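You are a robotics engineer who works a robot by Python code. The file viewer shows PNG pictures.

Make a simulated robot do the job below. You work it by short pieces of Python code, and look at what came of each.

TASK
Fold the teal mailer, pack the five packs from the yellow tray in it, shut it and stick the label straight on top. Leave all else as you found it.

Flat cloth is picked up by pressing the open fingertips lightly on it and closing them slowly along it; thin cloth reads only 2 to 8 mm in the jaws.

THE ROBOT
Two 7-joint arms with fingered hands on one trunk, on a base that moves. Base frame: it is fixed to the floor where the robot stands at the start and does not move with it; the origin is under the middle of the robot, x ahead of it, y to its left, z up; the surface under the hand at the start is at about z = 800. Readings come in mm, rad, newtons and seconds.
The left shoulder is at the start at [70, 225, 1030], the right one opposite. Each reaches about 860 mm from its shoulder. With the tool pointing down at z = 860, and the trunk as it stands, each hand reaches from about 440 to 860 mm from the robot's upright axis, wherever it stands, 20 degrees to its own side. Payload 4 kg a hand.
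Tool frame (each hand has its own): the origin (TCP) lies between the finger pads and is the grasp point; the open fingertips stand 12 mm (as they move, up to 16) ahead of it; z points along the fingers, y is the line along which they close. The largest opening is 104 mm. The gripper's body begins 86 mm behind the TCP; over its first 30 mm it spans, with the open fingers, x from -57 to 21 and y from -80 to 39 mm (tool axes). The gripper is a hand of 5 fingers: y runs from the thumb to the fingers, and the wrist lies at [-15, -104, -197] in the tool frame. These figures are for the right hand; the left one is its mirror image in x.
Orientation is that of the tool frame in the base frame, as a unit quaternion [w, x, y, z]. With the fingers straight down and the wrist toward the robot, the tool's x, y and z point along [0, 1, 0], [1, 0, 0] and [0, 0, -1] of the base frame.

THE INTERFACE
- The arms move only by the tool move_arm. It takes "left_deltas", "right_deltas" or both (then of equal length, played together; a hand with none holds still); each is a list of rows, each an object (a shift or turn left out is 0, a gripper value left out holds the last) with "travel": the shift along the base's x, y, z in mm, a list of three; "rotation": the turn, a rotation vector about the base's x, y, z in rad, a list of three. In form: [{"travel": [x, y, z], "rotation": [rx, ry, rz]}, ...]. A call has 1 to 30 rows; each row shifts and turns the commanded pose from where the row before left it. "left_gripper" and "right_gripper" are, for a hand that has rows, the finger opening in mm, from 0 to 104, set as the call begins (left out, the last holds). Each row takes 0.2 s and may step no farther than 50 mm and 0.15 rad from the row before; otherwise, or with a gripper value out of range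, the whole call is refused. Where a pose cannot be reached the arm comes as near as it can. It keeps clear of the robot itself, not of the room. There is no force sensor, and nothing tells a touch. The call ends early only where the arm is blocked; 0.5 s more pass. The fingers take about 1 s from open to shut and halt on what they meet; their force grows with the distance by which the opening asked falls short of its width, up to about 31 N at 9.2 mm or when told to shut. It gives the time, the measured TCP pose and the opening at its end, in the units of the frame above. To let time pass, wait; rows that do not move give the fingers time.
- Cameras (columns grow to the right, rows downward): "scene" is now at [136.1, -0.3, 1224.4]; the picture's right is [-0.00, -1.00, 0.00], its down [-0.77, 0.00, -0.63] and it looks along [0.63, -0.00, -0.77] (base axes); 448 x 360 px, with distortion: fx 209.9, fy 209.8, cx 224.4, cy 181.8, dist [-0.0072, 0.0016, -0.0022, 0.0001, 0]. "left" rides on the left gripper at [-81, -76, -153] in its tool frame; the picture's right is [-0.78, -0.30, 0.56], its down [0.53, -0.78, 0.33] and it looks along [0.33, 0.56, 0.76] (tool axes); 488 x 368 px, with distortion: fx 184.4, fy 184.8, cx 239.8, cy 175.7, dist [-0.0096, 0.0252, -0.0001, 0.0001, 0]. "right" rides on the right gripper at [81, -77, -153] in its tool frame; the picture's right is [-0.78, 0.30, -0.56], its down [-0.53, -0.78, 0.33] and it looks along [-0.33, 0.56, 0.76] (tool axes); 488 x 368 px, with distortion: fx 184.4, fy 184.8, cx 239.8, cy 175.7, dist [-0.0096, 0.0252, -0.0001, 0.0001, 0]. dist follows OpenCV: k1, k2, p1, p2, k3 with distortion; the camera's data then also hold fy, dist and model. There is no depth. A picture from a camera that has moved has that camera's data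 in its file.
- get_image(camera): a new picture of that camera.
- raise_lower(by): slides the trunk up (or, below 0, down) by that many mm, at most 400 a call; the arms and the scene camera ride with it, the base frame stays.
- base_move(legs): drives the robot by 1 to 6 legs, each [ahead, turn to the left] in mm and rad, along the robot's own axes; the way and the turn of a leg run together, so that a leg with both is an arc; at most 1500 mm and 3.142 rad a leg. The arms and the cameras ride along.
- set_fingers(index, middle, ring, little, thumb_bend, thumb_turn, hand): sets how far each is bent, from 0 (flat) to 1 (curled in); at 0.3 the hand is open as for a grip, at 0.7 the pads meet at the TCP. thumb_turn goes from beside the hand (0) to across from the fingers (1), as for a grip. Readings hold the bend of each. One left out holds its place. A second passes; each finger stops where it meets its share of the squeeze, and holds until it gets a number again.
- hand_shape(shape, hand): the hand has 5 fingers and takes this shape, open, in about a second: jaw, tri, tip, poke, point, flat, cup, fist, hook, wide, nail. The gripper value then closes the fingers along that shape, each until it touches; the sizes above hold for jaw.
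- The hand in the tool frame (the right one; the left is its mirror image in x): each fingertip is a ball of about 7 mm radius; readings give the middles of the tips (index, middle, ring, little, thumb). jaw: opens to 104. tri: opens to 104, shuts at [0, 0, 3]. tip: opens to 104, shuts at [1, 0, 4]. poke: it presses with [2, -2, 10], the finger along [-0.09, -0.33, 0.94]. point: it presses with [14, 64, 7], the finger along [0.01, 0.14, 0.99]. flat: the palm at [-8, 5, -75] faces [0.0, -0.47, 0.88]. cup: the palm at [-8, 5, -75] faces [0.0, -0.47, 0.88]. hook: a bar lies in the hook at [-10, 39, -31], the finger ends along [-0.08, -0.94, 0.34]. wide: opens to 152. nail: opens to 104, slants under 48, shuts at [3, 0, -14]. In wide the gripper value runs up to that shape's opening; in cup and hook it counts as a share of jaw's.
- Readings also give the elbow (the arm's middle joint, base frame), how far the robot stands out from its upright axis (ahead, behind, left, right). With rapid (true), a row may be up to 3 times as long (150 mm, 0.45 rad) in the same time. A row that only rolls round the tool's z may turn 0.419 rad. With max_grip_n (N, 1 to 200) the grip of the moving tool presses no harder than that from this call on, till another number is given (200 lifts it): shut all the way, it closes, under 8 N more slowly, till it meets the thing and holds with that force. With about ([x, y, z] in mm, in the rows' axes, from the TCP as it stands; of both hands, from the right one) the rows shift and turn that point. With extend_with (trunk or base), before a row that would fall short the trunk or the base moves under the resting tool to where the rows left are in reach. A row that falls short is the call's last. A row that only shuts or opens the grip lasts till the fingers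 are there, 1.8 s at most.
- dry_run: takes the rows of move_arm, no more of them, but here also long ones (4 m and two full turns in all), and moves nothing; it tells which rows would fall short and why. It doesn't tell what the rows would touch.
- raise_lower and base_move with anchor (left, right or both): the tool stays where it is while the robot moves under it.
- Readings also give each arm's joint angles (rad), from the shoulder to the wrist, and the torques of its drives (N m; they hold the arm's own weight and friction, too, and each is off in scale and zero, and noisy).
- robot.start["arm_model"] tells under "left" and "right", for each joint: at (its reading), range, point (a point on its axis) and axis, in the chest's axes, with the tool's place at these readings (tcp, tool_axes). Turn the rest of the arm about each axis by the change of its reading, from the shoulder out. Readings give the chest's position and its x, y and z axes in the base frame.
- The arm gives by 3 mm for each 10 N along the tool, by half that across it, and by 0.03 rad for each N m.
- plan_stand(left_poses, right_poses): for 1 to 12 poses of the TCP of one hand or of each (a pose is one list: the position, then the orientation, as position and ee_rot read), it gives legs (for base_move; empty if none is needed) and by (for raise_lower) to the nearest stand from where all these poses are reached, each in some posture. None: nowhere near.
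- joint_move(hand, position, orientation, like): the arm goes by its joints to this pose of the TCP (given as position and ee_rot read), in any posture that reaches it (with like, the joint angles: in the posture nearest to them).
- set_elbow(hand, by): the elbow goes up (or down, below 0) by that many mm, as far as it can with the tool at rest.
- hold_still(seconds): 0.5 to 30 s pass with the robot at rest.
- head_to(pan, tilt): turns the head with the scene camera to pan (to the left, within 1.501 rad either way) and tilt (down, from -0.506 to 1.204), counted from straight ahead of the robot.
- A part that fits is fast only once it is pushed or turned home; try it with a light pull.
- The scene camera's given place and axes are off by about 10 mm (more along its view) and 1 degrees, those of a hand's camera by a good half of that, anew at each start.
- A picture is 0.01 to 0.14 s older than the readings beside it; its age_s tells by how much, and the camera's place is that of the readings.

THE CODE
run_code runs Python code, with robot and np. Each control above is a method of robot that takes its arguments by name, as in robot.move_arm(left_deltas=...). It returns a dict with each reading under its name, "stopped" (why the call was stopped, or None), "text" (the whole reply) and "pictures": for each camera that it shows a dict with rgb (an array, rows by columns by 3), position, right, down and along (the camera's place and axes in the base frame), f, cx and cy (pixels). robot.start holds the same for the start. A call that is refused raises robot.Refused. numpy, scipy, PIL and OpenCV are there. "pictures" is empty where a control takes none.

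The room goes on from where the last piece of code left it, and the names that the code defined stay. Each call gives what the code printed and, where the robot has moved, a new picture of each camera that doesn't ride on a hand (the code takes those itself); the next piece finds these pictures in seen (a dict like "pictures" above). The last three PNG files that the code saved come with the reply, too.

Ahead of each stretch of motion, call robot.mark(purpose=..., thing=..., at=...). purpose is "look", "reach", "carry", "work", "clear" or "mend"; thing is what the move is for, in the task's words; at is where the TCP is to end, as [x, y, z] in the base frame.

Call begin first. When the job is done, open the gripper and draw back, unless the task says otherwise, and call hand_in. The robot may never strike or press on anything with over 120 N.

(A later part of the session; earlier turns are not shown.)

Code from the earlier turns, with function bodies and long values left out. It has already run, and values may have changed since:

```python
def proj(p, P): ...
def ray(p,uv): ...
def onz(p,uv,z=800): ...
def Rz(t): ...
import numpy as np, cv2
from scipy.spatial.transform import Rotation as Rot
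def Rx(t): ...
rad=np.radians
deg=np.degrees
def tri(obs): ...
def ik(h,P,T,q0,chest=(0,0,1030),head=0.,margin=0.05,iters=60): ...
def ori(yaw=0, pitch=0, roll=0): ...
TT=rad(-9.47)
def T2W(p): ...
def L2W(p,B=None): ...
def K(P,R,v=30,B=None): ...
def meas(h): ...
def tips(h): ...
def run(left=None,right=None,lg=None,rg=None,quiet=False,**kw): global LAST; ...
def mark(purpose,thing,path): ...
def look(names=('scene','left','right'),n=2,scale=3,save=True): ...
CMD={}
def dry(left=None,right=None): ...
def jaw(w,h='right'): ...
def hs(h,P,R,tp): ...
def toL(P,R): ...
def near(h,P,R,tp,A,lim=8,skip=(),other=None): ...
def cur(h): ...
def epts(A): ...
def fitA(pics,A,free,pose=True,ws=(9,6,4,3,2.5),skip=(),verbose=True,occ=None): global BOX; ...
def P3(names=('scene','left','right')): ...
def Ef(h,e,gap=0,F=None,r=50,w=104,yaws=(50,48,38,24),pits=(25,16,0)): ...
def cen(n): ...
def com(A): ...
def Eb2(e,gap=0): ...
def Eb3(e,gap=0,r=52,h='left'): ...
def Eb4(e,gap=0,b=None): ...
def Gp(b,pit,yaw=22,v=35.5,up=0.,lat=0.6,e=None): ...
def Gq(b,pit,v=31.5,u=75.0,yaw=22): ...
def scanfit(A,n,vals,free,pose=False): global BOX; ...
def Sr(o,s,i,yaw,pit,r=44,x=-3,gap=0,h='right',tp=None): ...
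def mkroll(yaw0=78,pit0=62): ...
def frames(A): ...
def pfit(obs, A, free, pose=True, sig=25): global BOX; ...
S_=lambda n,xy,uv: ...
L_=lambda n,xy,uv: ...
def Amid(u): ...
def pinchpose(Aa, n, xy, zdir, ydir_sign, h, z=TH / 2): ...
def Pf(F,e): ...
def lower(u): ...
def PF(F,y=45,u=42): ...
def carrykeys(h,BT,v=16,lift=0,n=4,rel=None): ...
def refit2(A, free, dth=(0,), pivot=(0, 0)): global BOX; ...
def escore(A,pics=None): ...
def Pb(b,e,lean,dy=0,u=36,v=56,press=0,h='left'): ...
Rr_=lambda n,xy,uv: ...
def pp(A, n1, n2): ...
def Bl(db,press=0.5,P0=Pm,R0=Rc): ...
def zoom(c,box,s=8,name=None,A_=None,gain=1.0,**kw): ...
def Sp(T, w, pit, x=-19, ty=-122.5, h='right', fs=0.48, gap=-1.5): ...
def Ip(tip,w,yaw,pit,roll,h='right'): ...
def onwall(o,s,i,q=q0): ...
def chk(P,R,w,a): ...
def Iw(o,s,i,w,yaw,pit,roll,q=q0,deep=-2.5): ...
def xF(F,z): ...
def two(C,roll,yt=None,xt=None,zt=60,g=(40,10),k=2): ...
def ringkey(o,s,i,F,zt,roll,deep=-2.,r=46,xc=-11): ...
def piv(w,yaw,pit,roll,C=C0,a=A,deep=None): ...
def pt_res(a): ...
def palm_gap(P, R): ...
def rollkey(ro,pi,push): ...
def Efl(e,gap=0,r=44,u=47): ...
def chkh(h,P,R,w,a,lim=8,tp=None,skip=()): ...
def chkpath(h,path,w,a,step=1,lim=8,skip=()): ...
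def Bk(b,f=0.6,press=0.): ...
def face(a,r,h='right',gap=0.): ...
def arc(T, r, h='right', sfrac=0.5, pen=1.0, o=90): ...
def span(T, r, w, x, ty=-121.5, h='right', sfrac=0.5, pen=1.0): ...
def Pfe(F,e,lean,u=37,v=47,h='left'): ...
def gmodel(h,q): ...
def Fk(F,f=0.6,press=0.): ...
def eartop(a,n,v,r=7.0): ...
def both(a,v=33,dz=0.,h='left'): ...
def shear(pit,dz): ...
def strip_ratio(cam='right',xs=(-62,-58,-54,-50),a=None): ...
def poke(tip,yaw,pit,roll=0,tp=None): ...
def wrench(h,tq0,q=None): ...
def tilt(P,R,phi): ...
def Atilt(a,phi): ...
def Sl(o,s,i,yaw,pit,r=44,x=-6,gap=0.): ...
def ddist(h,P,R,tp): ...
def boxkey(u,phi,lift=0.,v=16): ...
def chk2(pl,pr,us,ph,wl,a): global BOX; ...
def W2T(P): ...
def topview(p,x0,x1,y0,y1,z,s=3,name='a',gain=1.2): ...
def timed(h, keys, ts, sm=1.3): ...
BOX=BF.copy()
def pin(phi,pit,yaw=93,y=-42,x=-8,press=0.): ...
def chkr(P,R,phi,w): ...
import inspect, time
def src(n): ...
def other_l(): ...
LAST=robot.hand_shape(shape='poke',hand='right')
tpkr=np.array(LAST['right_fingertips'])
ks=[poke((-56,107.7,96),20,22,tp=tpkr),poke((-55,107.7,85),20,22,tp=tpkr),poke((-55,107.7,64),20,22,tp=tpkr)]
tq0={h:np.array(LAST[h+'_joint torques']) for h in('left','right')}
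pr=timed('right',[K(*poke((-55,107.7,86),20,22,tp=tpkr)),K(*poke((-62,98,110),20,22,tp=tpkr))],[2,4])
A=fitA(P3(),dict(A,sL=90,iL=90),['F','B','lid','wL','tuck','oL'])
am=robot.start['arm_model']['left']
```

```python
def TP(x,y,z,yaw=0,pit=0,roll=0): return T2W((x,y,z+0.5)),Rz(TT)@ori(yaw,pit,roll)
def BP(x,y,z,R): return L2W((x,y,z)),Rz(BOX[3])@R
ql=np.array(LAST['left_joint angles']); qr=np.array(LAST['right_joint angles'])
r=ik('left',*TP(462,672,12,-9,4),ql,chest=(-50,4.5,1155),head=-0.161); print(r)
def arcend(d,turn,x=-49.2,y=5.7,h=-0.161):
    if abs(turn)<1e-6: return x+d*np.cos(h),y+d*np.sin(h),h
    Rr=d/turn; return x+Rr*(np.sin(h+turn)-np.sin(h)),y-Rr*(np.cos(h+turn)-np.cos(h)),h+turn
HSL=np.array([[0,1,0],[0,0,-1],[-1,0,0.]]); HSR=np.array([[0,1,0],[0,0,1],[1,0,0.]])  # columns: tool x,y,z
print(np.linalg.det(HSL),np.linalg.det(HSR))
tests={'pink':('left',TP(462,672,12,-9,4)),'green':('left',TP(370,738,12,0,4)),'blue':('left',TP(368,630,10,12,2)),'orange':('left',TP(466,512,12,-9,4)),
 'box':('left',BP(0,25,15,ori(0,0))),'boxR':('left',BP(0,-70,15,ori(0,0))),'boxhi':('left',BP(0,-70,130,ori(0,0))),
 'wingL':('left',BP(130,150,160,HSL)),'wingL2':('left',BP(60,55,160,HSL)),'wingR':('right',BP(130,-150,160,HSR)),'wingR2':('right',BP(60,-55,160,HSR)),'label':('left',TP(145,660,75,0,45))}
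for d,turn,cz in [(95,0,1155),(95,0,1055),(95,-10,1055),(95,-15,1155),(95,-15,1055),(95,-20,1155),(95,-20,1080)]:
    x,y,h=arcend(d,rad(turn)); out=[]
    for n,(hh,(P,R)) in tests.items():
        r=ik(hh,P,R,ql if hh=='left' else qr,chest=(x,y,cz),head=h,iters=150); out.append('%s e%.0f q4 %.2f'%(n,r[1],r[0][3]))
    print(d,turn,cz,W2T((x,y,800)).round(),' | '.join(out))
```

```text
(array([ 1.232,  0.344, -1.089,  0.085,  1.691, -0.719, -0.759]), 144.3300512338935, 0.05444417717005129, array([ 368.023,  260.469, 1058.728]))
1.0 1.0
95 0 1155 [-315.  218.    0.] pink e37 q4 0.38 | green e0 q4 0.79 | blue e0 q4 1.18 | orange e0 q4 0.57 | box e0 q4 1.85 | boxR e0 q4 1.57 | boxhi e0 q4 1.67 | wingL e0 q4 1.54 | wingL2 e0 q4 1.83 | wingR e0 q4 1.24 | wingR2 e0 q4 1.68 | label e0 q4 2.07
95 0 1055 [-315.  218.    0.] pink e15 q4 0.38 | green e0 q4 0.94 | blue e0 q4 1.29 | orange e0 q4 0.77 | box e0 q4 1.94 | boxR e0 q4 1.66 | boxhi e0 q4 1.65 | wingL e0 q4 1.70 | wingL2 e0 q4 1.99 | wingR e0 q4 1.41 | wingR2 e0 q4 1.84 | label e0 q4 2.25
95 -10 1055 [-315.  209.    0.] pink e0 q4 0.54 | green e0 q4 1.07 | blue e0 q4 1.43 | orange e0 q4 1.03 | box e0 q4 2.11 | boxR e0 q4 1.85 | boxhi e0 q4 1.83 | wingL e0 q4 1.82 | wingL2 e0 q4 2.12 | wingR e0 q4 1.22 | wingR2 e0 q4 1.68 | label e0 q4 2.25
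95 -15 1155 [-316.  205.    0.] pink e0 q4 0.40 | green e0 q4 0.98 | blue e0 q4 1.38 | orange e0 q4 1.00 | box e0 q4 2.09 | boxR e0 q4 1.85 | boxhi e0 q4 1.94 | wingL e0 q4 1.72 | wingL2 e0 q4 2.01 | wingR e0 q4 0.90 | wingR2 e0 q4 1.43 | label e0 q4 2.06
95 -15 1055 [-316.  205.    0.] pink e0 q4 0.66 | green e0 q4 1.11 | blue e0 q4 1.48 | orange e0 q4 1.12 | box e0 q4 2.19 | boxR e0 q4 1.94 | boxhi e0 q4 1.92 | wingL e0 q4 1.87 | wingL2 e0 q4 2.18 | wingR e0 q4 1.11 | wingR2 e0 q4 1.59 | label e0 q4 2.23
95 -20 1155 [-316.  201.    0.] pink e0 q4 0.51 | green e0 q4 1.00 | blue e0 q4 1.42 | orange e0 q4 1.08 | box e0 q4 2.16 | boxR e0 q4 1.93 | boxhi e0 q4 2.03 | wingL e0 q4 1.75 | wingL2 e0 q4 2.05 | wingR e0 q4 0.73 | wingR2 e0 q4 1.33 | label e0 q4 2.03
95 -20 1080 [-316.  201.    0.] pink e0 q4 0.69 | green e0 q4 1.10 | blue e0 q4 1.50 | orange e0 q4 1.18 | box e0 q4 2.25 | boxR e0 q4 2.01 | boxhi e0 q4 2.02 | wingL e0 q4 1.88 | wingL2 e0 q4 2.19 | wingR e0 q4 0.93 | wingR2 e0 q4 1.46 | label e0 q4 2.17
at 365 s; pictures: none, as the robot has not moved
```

```python
A=dict(A,sL=90.,iL=90.,oL=90.,eFL=90.,eBL=90.,F=92.5,B=88.5,lid=1.,wL=0.,wR=2.,tuck=-2.)
TURN=rad(-19); x1,y1,h1=arcend(95,TURN)
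def ride(P,R,f0=0.,f1=1.):
    xa,ya,ha=arcend(95*f0,TURN*f0); xb,yb,hb=arcend(95*f1,TURN*f1); Q=Rz(hb-ha); return Q@(P-[xa,ya,0])+[xb,yb,0],Q@R
Rrest=Rx(rad(-25))@HSR   # fingers inward and a little down
print(Rrest[:,2])
Pw,Rw=BP(-10,-215,175,Rrest); Ppre,Rpre=ride(Pw,Rw,1,0); print(toL(Ppre,Rpre)[0])
for f in (0,.25,.5,.75,1):
    P,R=toL(*ride(Ppre,Rpre,0,f)); print(f,P.round(),near('right',P,R,tpkr,A,40))
pr=timed('right',[(Ppre,Rpre)],[14],sm=2)
P0,R0=toL(*CMD['left'])
hov=TP(320,450,165,-15,4)
kl=[K(P0+[-2,0,40],R0),K(P0+[-6,6,92],ori(-88,10)),K((5,190,150),ori(-55,8)),hov]
pl=timed('left',kl,[3,5.5,10,16],sm=2)
for i in range(0,len(pl),2):
    Pl_,Rl_=toL(*pl[i]); Pr_,Rr_=toL(*pr[min(i,len(pr)-1)])
    print(i,Pl_.round(),near('left',Pl_,Rl_,jaw(36,'left'),A,14,other=hs('right',Pr_,Rr_,tpkr)),ddist('left',*pl[i],jaw(36,'left')),'|',Pr_.round(),near('right',Pr_,Rr_,tpkr,A,20))
dry(left=pl,right=pr)
print(ik('left',*hov,ql,chest=(x1,y1,1155),head=h1,iters=150)[:2])
```

```text
[ 0.     0.906 -0.423]
[-41.673 -19.808 175.   ]
0 [-42. -20. 175.] []
0.25 [-28. -67. 175.] []
0.5 [ -18. -116.  175.] ['wR~mcp1 40']
0.75 [ -12. -165.  175.] []
1 [ -10. -215.  175.] []
0 [  5. 113.  33.] ['lid~palm 12', 'eFL~tip0 13', 'wL~palm 10', 'sL~ph0 12', 'iL~tip0 9', 'HAND mcp0~dip0 28'] disp~wrist 161 low~tip4 18 | [-69.  93. 114.] []
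2 [  3. 113.  56.] ['lid~palm 13', 'eFL~tip0 13', 'wL~palm 11', 'sL~tip3 11', 'iL~tip0 9', 'HAND mcp0~dip0 22'] disp~wrist 175 low~tip4 41 | [-66.  78. 121.] []
4 [  1. 115.  90.] ['wL~palm 14', 'HAND ph0~pip0 22'] disp~wrist 199 low~tip4 75 | [-62.  62. 130.] []
6 [ -0. 128. 123.] ['HAND pip0~pip0 32'] disp~wrist 221 low~tip4 109 | [-58.  46. 139.] []
8 [  2. 158. 137.] ['wL~pip3 9'] disp~tmcp 221 low~tip4 123 | [-54.  29. 148.] []
10 [ 12. 189. 149.] ['wL~pip2 7'] disp~tip_ip 203 low~tip4 136 | [-50.  13. 157.] []
12 [ 55. 211. 155.] ['wL~pip0 1'] disp~tip_ip 187 low~tip4 142 | [-46.  -3. 166.] []
14 [104. 233. 160.] [] disp~tip3 171 low~tip4 148 | [-42. -18. 174.] []
16 [147. 251. 164.] [] disp~tip4 158 low~tip4 153 | [-42. -20. 175.] []
dry 18 rows: every row is in reach
(array([ 0.91 ,  1.483, -0.871,  1.917,  1.167, -1.002,  0.577]), 1.797546735911271e-13)
at 365 s; pictures: scene
```

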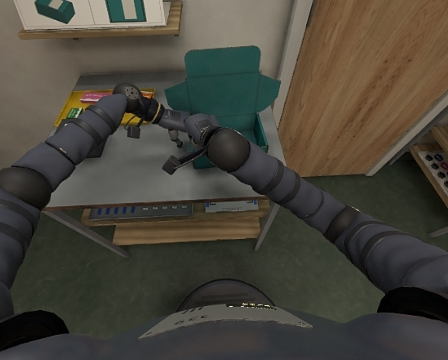

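```python
kl=[K(P0+[-3,0,40],R0),K(P0+[-10,6,92],ori(-88,10)),K((-12,190,145),ori(-68,8)),K((30,250,160),ori(-42,6)),hov]
pl=timed('left',kl,[4,6.5,10,13,18],sm=2)
Pr0,Rr0=toL(*CMD['right'])
pr=timed('right',[K(Pr0+[-3,-40,20],Rr0),(Ppre,Rpre)],[3,16],sm=2)
for i in range(0,len(pl),2):
    Pl_,Rl_=toL(*pl[i]); Pr_,Rr_=toL(*pr[min(i,len(pr)-1)])
    print(i,Pl_.round(),near('left',Pl_,Rl_,jaw(36,'left'),A,25,other=hs('right',Pr_,Rr_,tpkr),skip=('eFL','eBL','oL','sL')),'|',Pr_.round(),near('right',Pr_,Rr_,tpkr,A,20))
if dry(left=pl,right=pr):
    mark('clear','teal mailer',pl)
    run(left=pl,right=pr)
    look()
```

```text
0 [  5. 113.  32.] ['base~tip1 23', 'B~pip3 18', 'lid~palm 12', 'wL~palm 10', 'iL~tip0 9', 'TABLE~tip4 17', 'HAND mcp0~dip0 30'] | [-70.  91. 114.] []
2 [  3. 113.  49.] ['B~dip3 20', 'lid~palm 13', 'wL~palm 11', 'iL~tip0 9', 'HAND mcp0~dip0 34'] | [-72.  68. 126.] []
4 [  1. 113.  72.] ['lid~palm 16', 'wL~palm 14', 'iL~tip0 9', 'HAND ph0~dip0 40'] | [-71.  49. 136.] []
6 [ -4. 119. 109.] ['lid~mcp3 22', 'wL~palm 19', 'HAND pip0~dip0 35'] | [-66.  38. 142.] []
8 [ -8. 149. 131.] ['wL~pip3 23'] | [-61.  26. 149.] []
10 [ -8. 190. 144.] ['wL~pip3 22'] | [-56.  15. 155.] []
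12 [ 16. 230. 155.] [] | [-51.   3. 162.] []
14 [ 55. 251. 161.] [] | [-46.  -8. 168.] []
16 [105. 253. 163.] [] | [-42. -18. 174.] []
18 [147. 254. 165.] [] | [-42. -20. 175.] []
dry 20 rows: every row is in reach
Traceback (most recent call last):
  File "code240", line 10, in <module>
    run(left=pl,right=pr)
    ~~~^^^^^^^^^^^^^^^^^^
Refused: row 13 steps farther than a row can; nothing moved
at 365 s; pictures: scene
```

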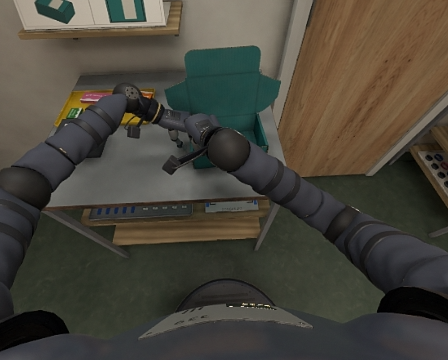

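```python
def steps(h,path):
    Q=[CMD[h]]+list(path); return max(np.linalg.norm(b[0]-a[0]) for a,b in zip(Q,Q[1:])).round(1),max(Rot.from_matrix(b[1]@a[1].T).magnitude() for a,b in zip(Q,Q[1:])).round(3)
pl=timed('left',kl,[4,6.5,10,13.6,18.5],sm=2)
print(steps('left',pl),steps('right',pr))
run(left=pl,right=pr)
look()
```

```text
Traceback (most recent call last):
  File "code241", line 4, in <module>
    print(steps('left',pl),steps('right',pr))
          ~~~~~^^^^^^^^^^^
  File "code241", line 2, in steps
    Q=[CMD[h]]+list(path); return max(np.linalg.norm(b[0]-a[0]) for a,b in zip(Q,Q[1:])).round(1),max(Rot.from_matrix(b[1]@a[1].T).magnitude() for a,b in zip(Q,Q[1:])).round(3)
                                                                                                  ^^^^^^^^^^^^^^^^^^^^^^^^^^^^^^^^^^^^^^^^^^^^^^^^^^^^^^^^^^^^^^^^^^^^^^^^^^^
AttributeError: 'float' object has no attribute 'round'
at 365 s; pictures: none, as the robot has not moved
```

```python
def steps(h,path):
    Q=[CMD[h]]+list(path); return round(float(max(np.linalg.norm(b[0]-a[0]) for a,b in zip(Q,Q[1:]))),1),round(float(max(Rot.from_matrix(b[1]@a[1].T).magnitude() for a,b in zip(Q,Q[1:]))),3)
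print(steps('left',pl),steps('right',pr))
run(left=pl,right=pr)
look()
```

```text
(25.4, 0.126) (14.9, 0.092)
t 370.5 stopped: None
  left at [153.7 253.  162.9] ypr [-19.    4.1  -0. ] err [-0.5 -1.3 -2.1] rot [-0.001 -0.001  0.001] w 35.1
    q [1.34, 0.635, -1.14, 1.196, 1.119, -1.072, 0.255] tq [24.86, 2.32, 8.31, 2.64, -0.37, 0.92, -0.08] elbow [-223.  452.  296.]
  right at [-39.8 -18.7 177.1] ypr [19.3  0.2 65.2] err [1.9 1.1 2.1] rot [ 0.003 -0.001  0.002] w 0.1
    q [0.602, 0.349, -0.251, 1.597, 1.464, -1.29, 0.436] tq [16.83, 2.22, 1.82, 5.12, 0.79, 0.6, -0.18] elbow [-350. -279.  108.]
at 370 s; pictures: scene, scene.png, left.png, right.png
```

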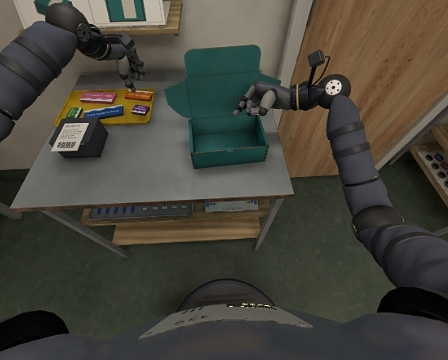

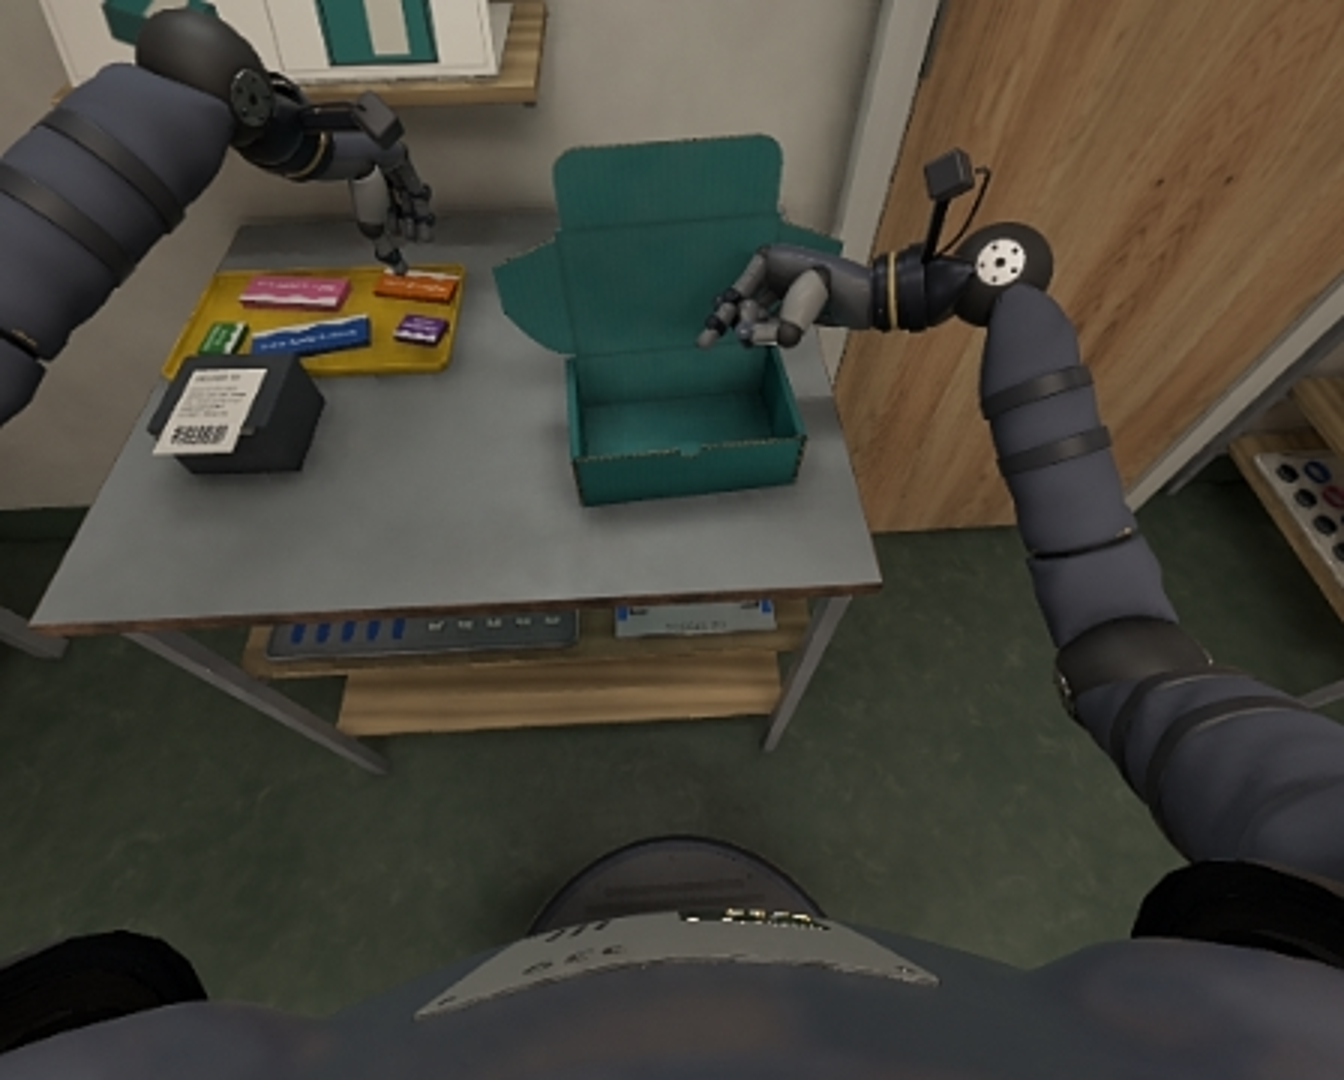

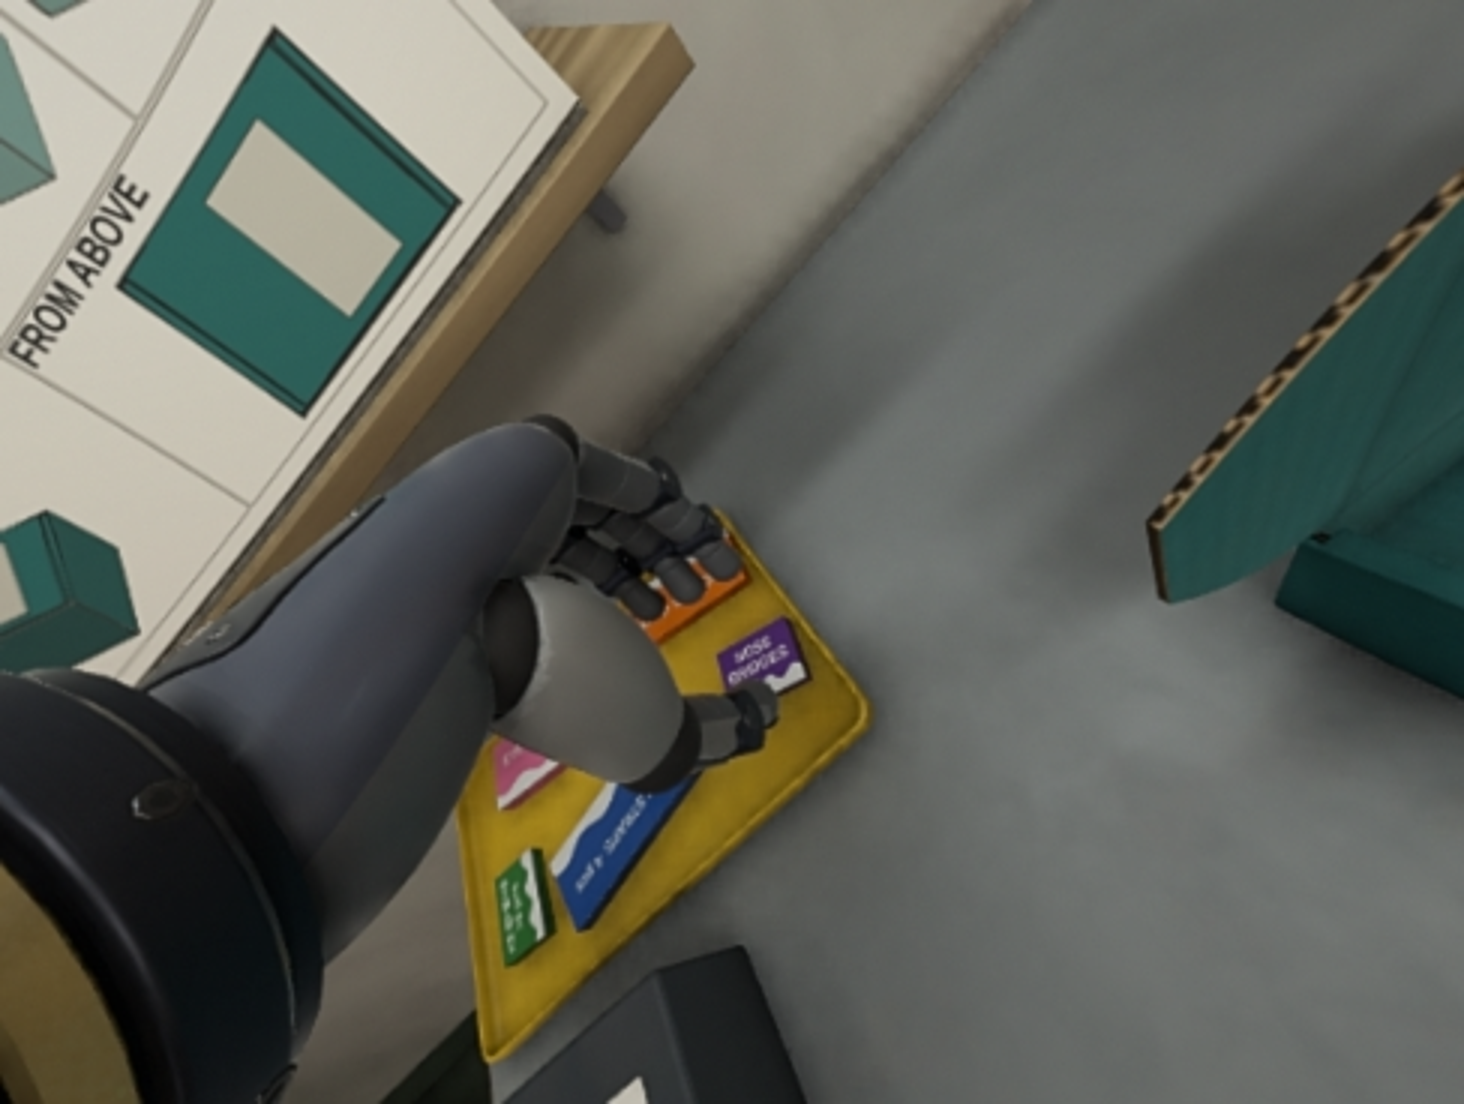

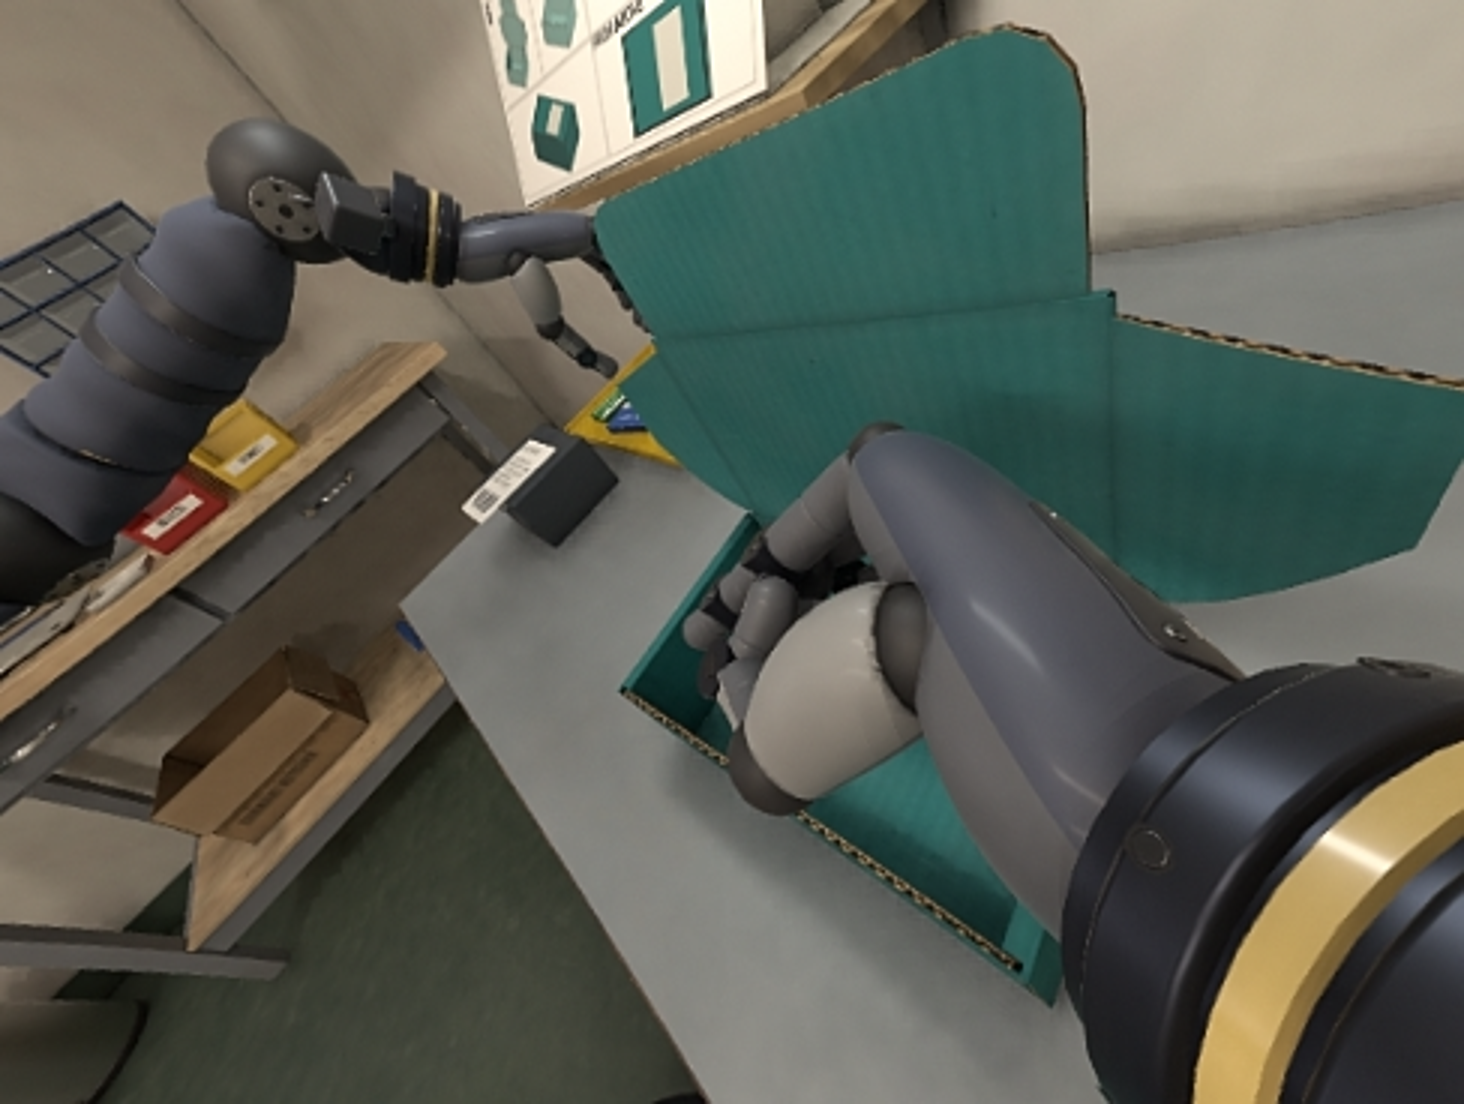

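```python
look(n=5,save=False); PICS1=P3()
A=fitA(PICS1,A,['F','B','lid','wL','wR','tuck','oL','iL']); print(escore(A)); A=dict(A,oL=90.,iL=90.)
p=PICS1[0]
for uv in [(391,164),(433,236),(128,258),(255,250),(22,219)]: print(uv,W2T(onz(p,uv,0)).round())
print('shelf front',[W2T(onz(p,(200,242),z)).round() for z in (100,150,200)])
zoom('scene',(50,80,165,135),12,'zs',gain=1.3)
zoom('left',(145,160,300,360),6,'zl',gain=1.3)
```

```text
shift [ 2.7 -0.2  0. ] {'F': '91.2(0.3)', 'B': '91.4(0.5)', 'lid': '-3.0(0.7)', 'wL': '-1.3(0.7)', 'wR': '2.8(1.3)', 'tuck': '0.5(0.8)', 'oL': '88.5(0.3)', 'iL': '97.5(0.6)'} n [384, 52, 180] rms 0.49
0.9134916132765077
(391, 164) [  639. -1155.  -800.]
(433, 236) [   56. -1152.  -800.]
(128, 258) [  33.  798. -800.]
(255, 250) [  38.   11. -800.]
(22, 219) [ 330. 1572. -800.]
shelf front [array([  78.,  345., -700.]), array([  64.,  340., -650.]), array([  49.,  334., -600.])]
at 370 s; pictures: zs.png, zl.png
```

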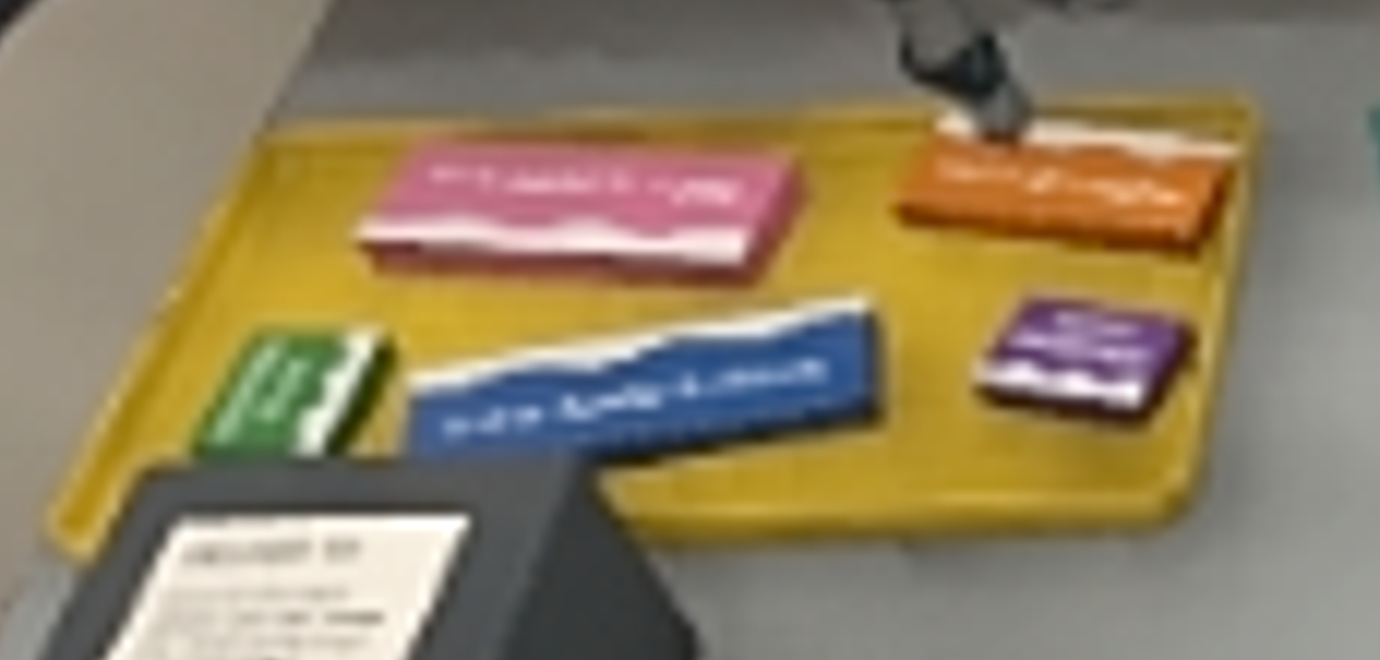

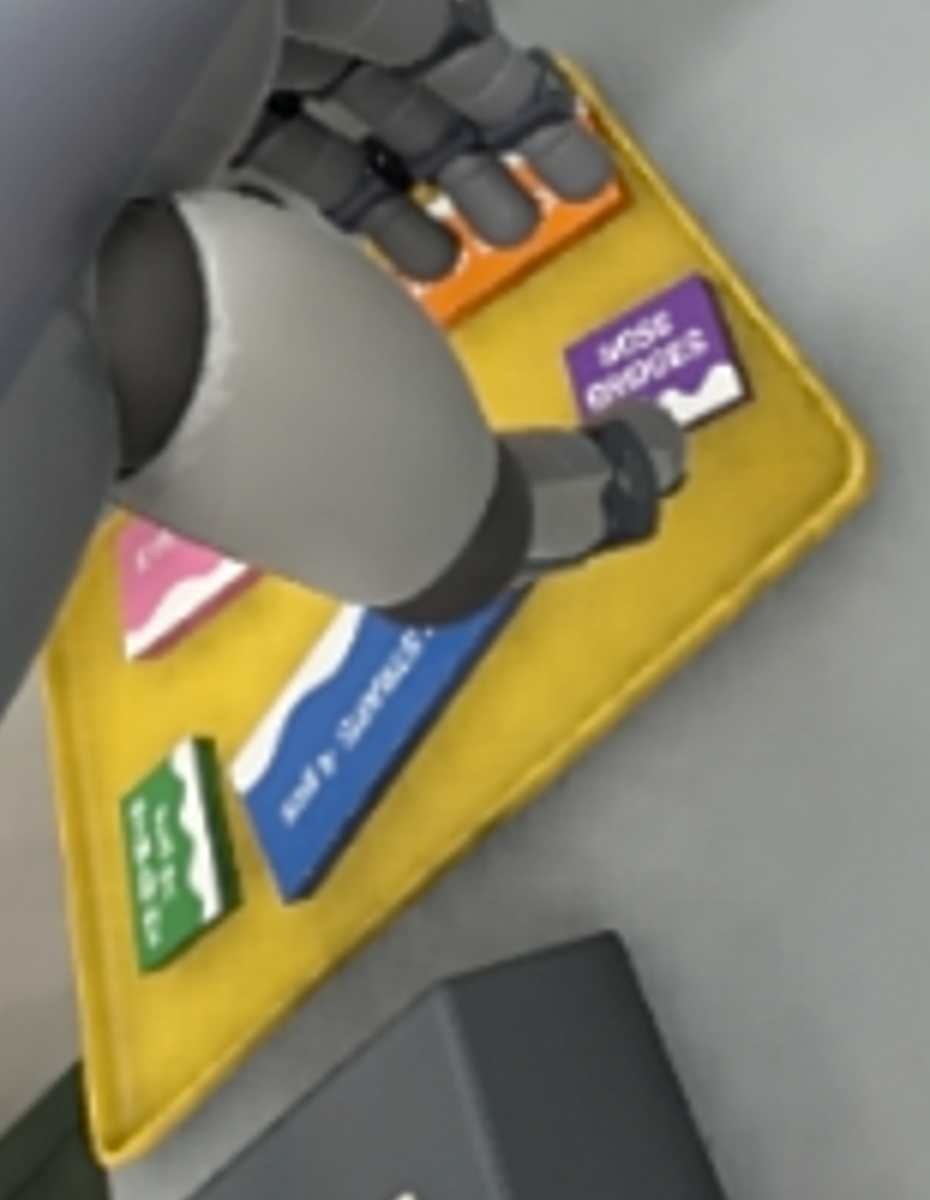

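```python
robot.mark(purpose='reach',thing='packs in the yellow tray',at=[float(v) for v in CMD['left'][0].round()])
LAST=robot.base_move(legs=[[95,float(TURN)]],anchor='left')
print(LAST['stopped']); print([l for l in LAST['text'].split('\n') if l.startswith(('time','robot','chest','stands','left_pos','right_pos','left_joint a','left_elbow'))])
print(x1,y1,h1, CMD['left'][0], Pw)
LAST=robot.head_to(pan=0.58,tilt=0.88)
look()
```

```text
None
['time: 374.3', 'left_position: [708.6, 114.4, 963.7]', 'left_joint angles: [1.086, 1.506, -1.063, 1.918, 1.185, -0.977, 0.579]', 'left_elbow: [399.0, 409.7, 1144.5]', 'right_position: [503.1, -338.0, 976.7]', 'robot x, y, heading: [45.2, -25.6, -0.504]', 'stands out: [629.0, 270.0, 618.0, 402.0]', 'chest position: [40.6, -25.0, 1153.7]', 'chest axes: [[0.8792, -0.4764, 0.0001], [0.4764, 0.8792, -0.0002], [0.0, 0.0002, 1.0]]']
40.360199217826846 -24.657355205543666 -0.49261255787892266 [708.678 115.217 965.5  ] [ 500.975 -336.497  975.5  ]
at 376 s; pictures: scene, scene.png, left.png, right.png
```

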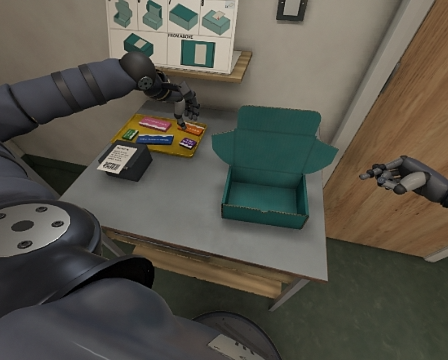

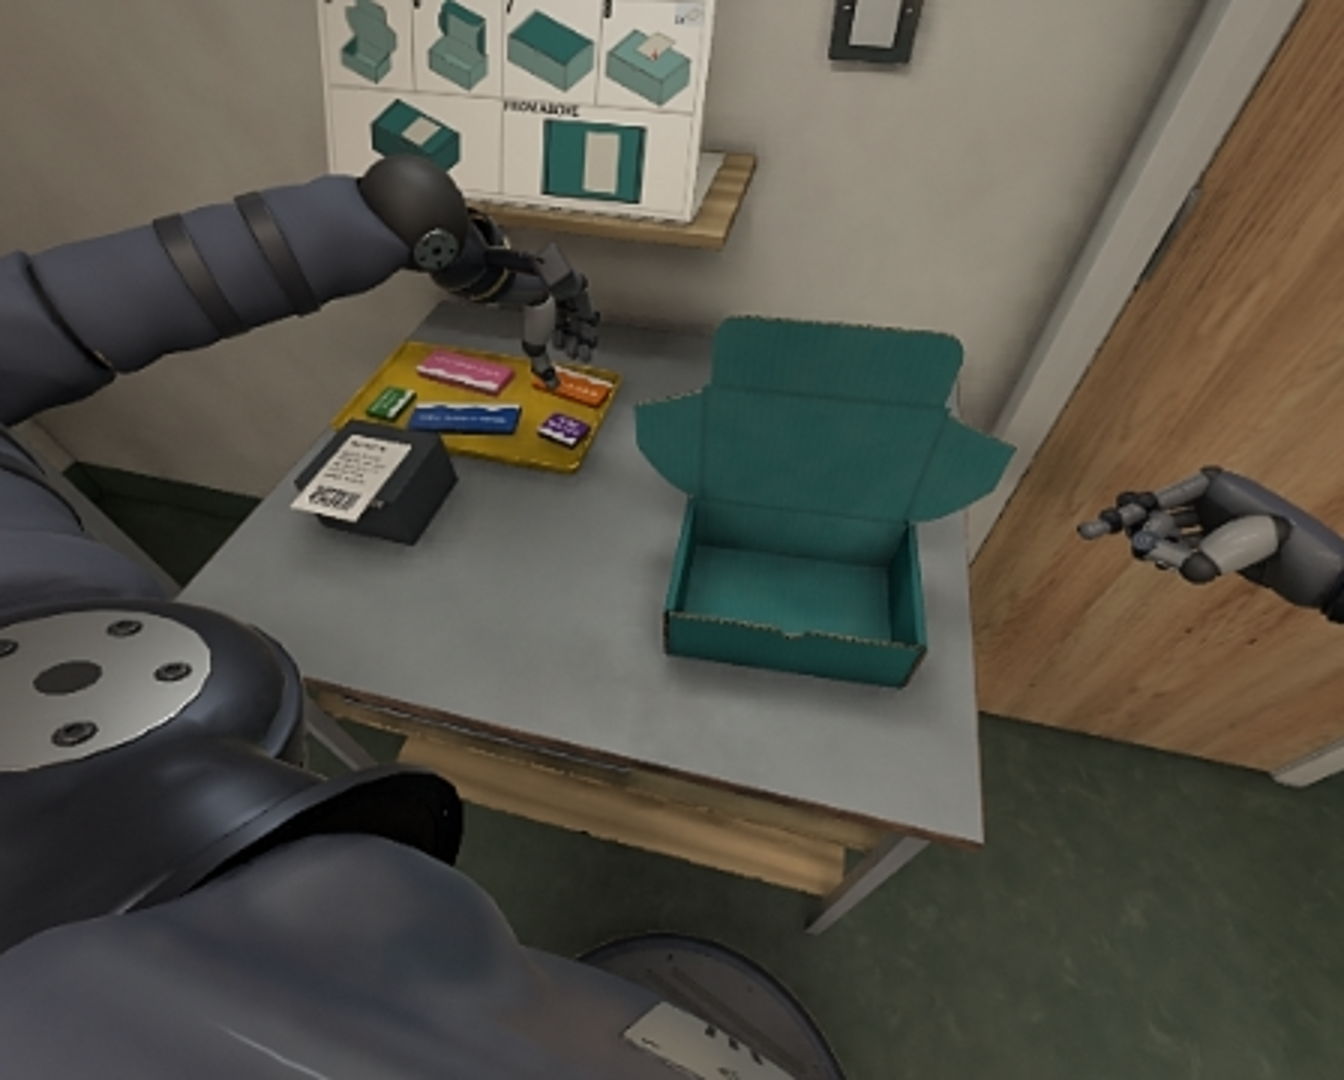

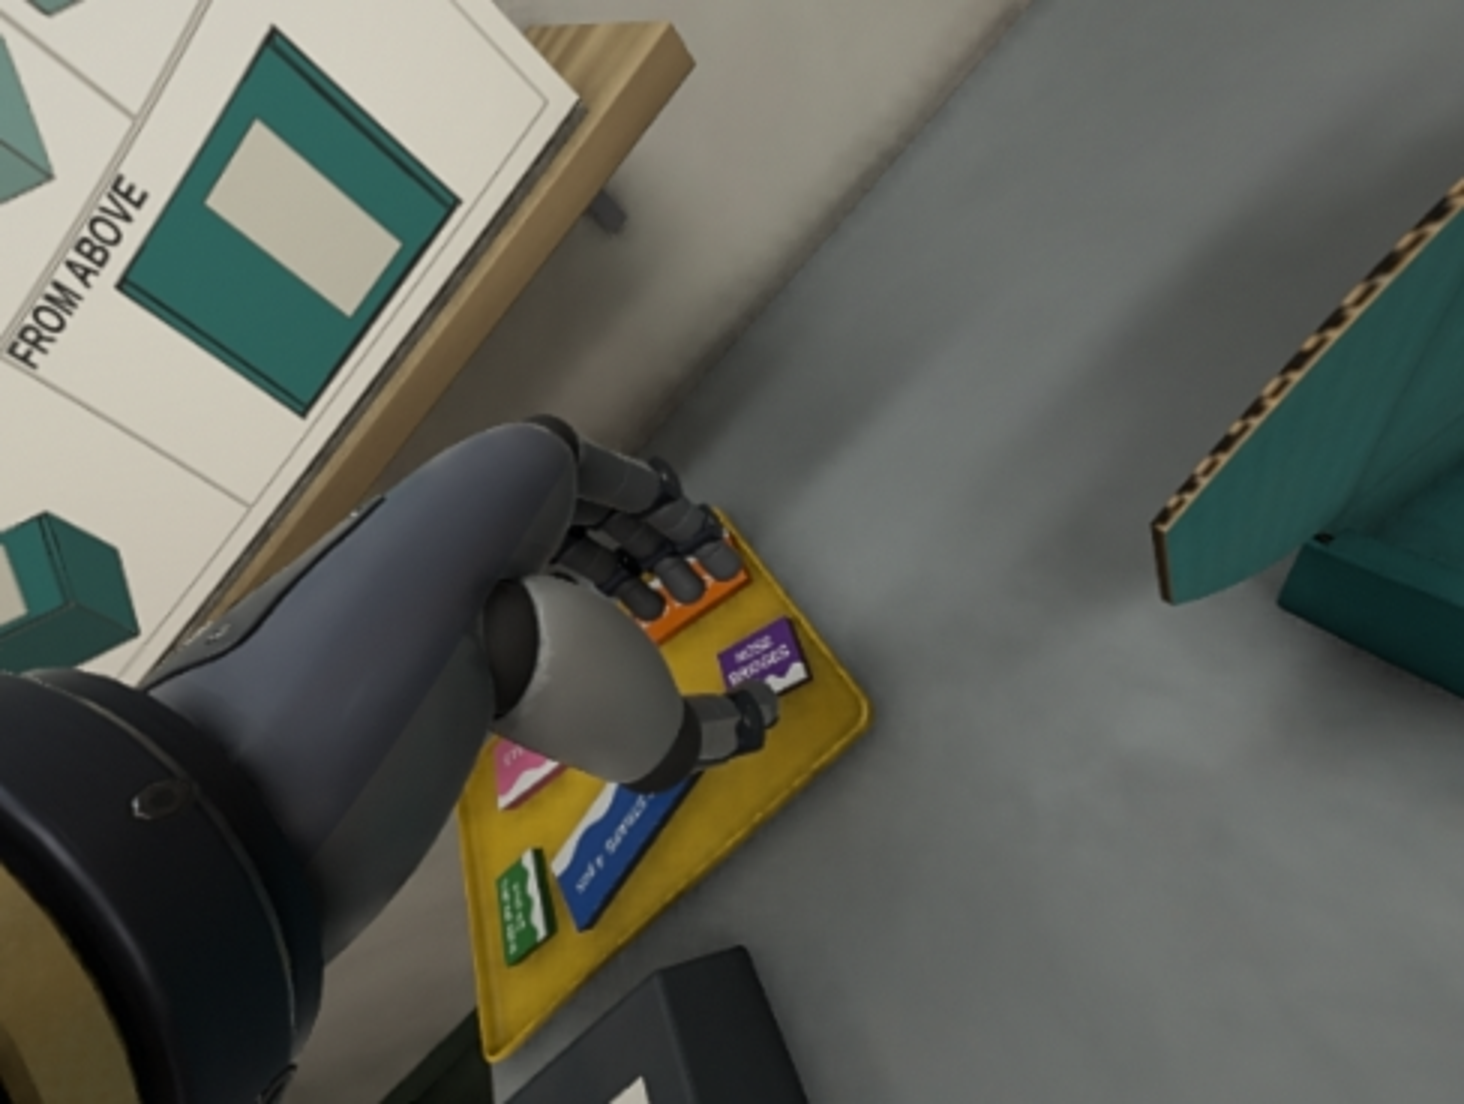

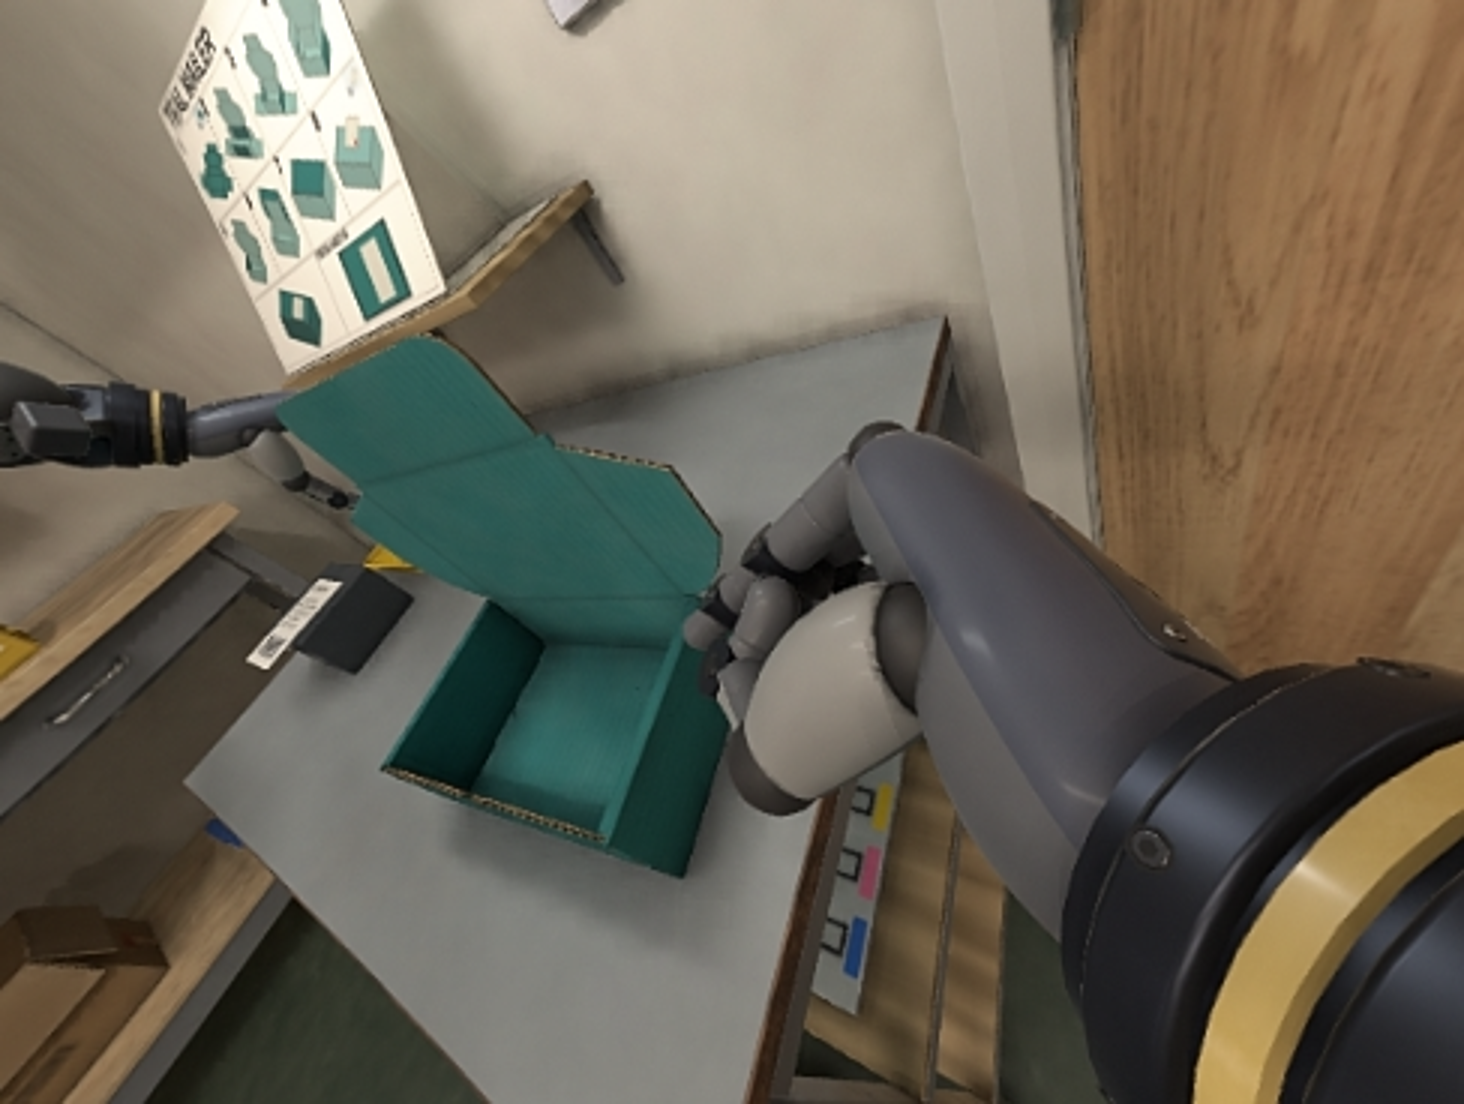

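```python
Qc=Rz(-0.4965+0.1646); c0=np.array([-50.2,4.5,0]); c1=np.array([40.6,-25.0,0])
CMD['right']=(Qc@(CMD['right'][0]-c0)+c1,Qc@CMD['right'][1]); hd=-0.4965
print(CMD['right'][0],LAST['right_position'],Rot.from_matrix(meas('right')[1]@CMD['right'][1].T).as_rotvec(),Rot.from_matrix(meas('left')[1]@CMD['left'][1].T).as_rotvec())
look(n=6,save=False); PICS2=P3()
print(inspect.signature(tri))
s,l,r=PICS2
def tri3(ps,uvs):
    M=np.zeros((3,3)); b=np.zeros(3)
    for p,uv in zip(ps,uvs):
        d=ray(p,uv); d=d/np.linalg.norm(d); N=np.eye(3)-np.outer(d,d); M+=N; b+=N@p['position']
    X=np.linalg.solve(M,b); return X,[np.round(proj(p,X[None])[0]-uv,1) for p,uv in zip(ps,uvs)]
X,e=tri3([s,l,r],[np.array(u)/3-1/3 for u in [(722,248),(693,64),(472,307)]]); print('shelf',W2T(X),e)
A=fitA(PICS2,A,['F','B','lid','wL','wR','tuck']); print(escore(A),BOX)
zoom('scene',(105,108,212,162),13,'zs',gain=1.3)
zoom('right',(120,190,250,300),9,'zr',gain=1.7)
```

```text
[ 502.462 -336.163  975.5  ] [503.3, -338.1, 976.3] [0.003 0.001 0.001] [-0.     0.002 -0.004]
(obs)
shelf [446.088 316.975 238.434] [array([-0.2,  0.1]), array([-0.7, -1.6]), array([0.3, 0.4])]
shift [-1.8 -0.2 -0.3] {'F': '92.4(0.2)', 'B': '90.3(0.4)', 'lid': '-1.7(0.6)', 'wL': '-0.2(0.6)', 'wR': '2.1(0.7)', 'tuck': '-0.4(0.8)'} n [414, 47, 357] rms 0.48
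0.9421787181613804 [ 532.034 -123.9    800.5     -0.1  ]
at 376 s; pictures: zs.png, zr.png
```

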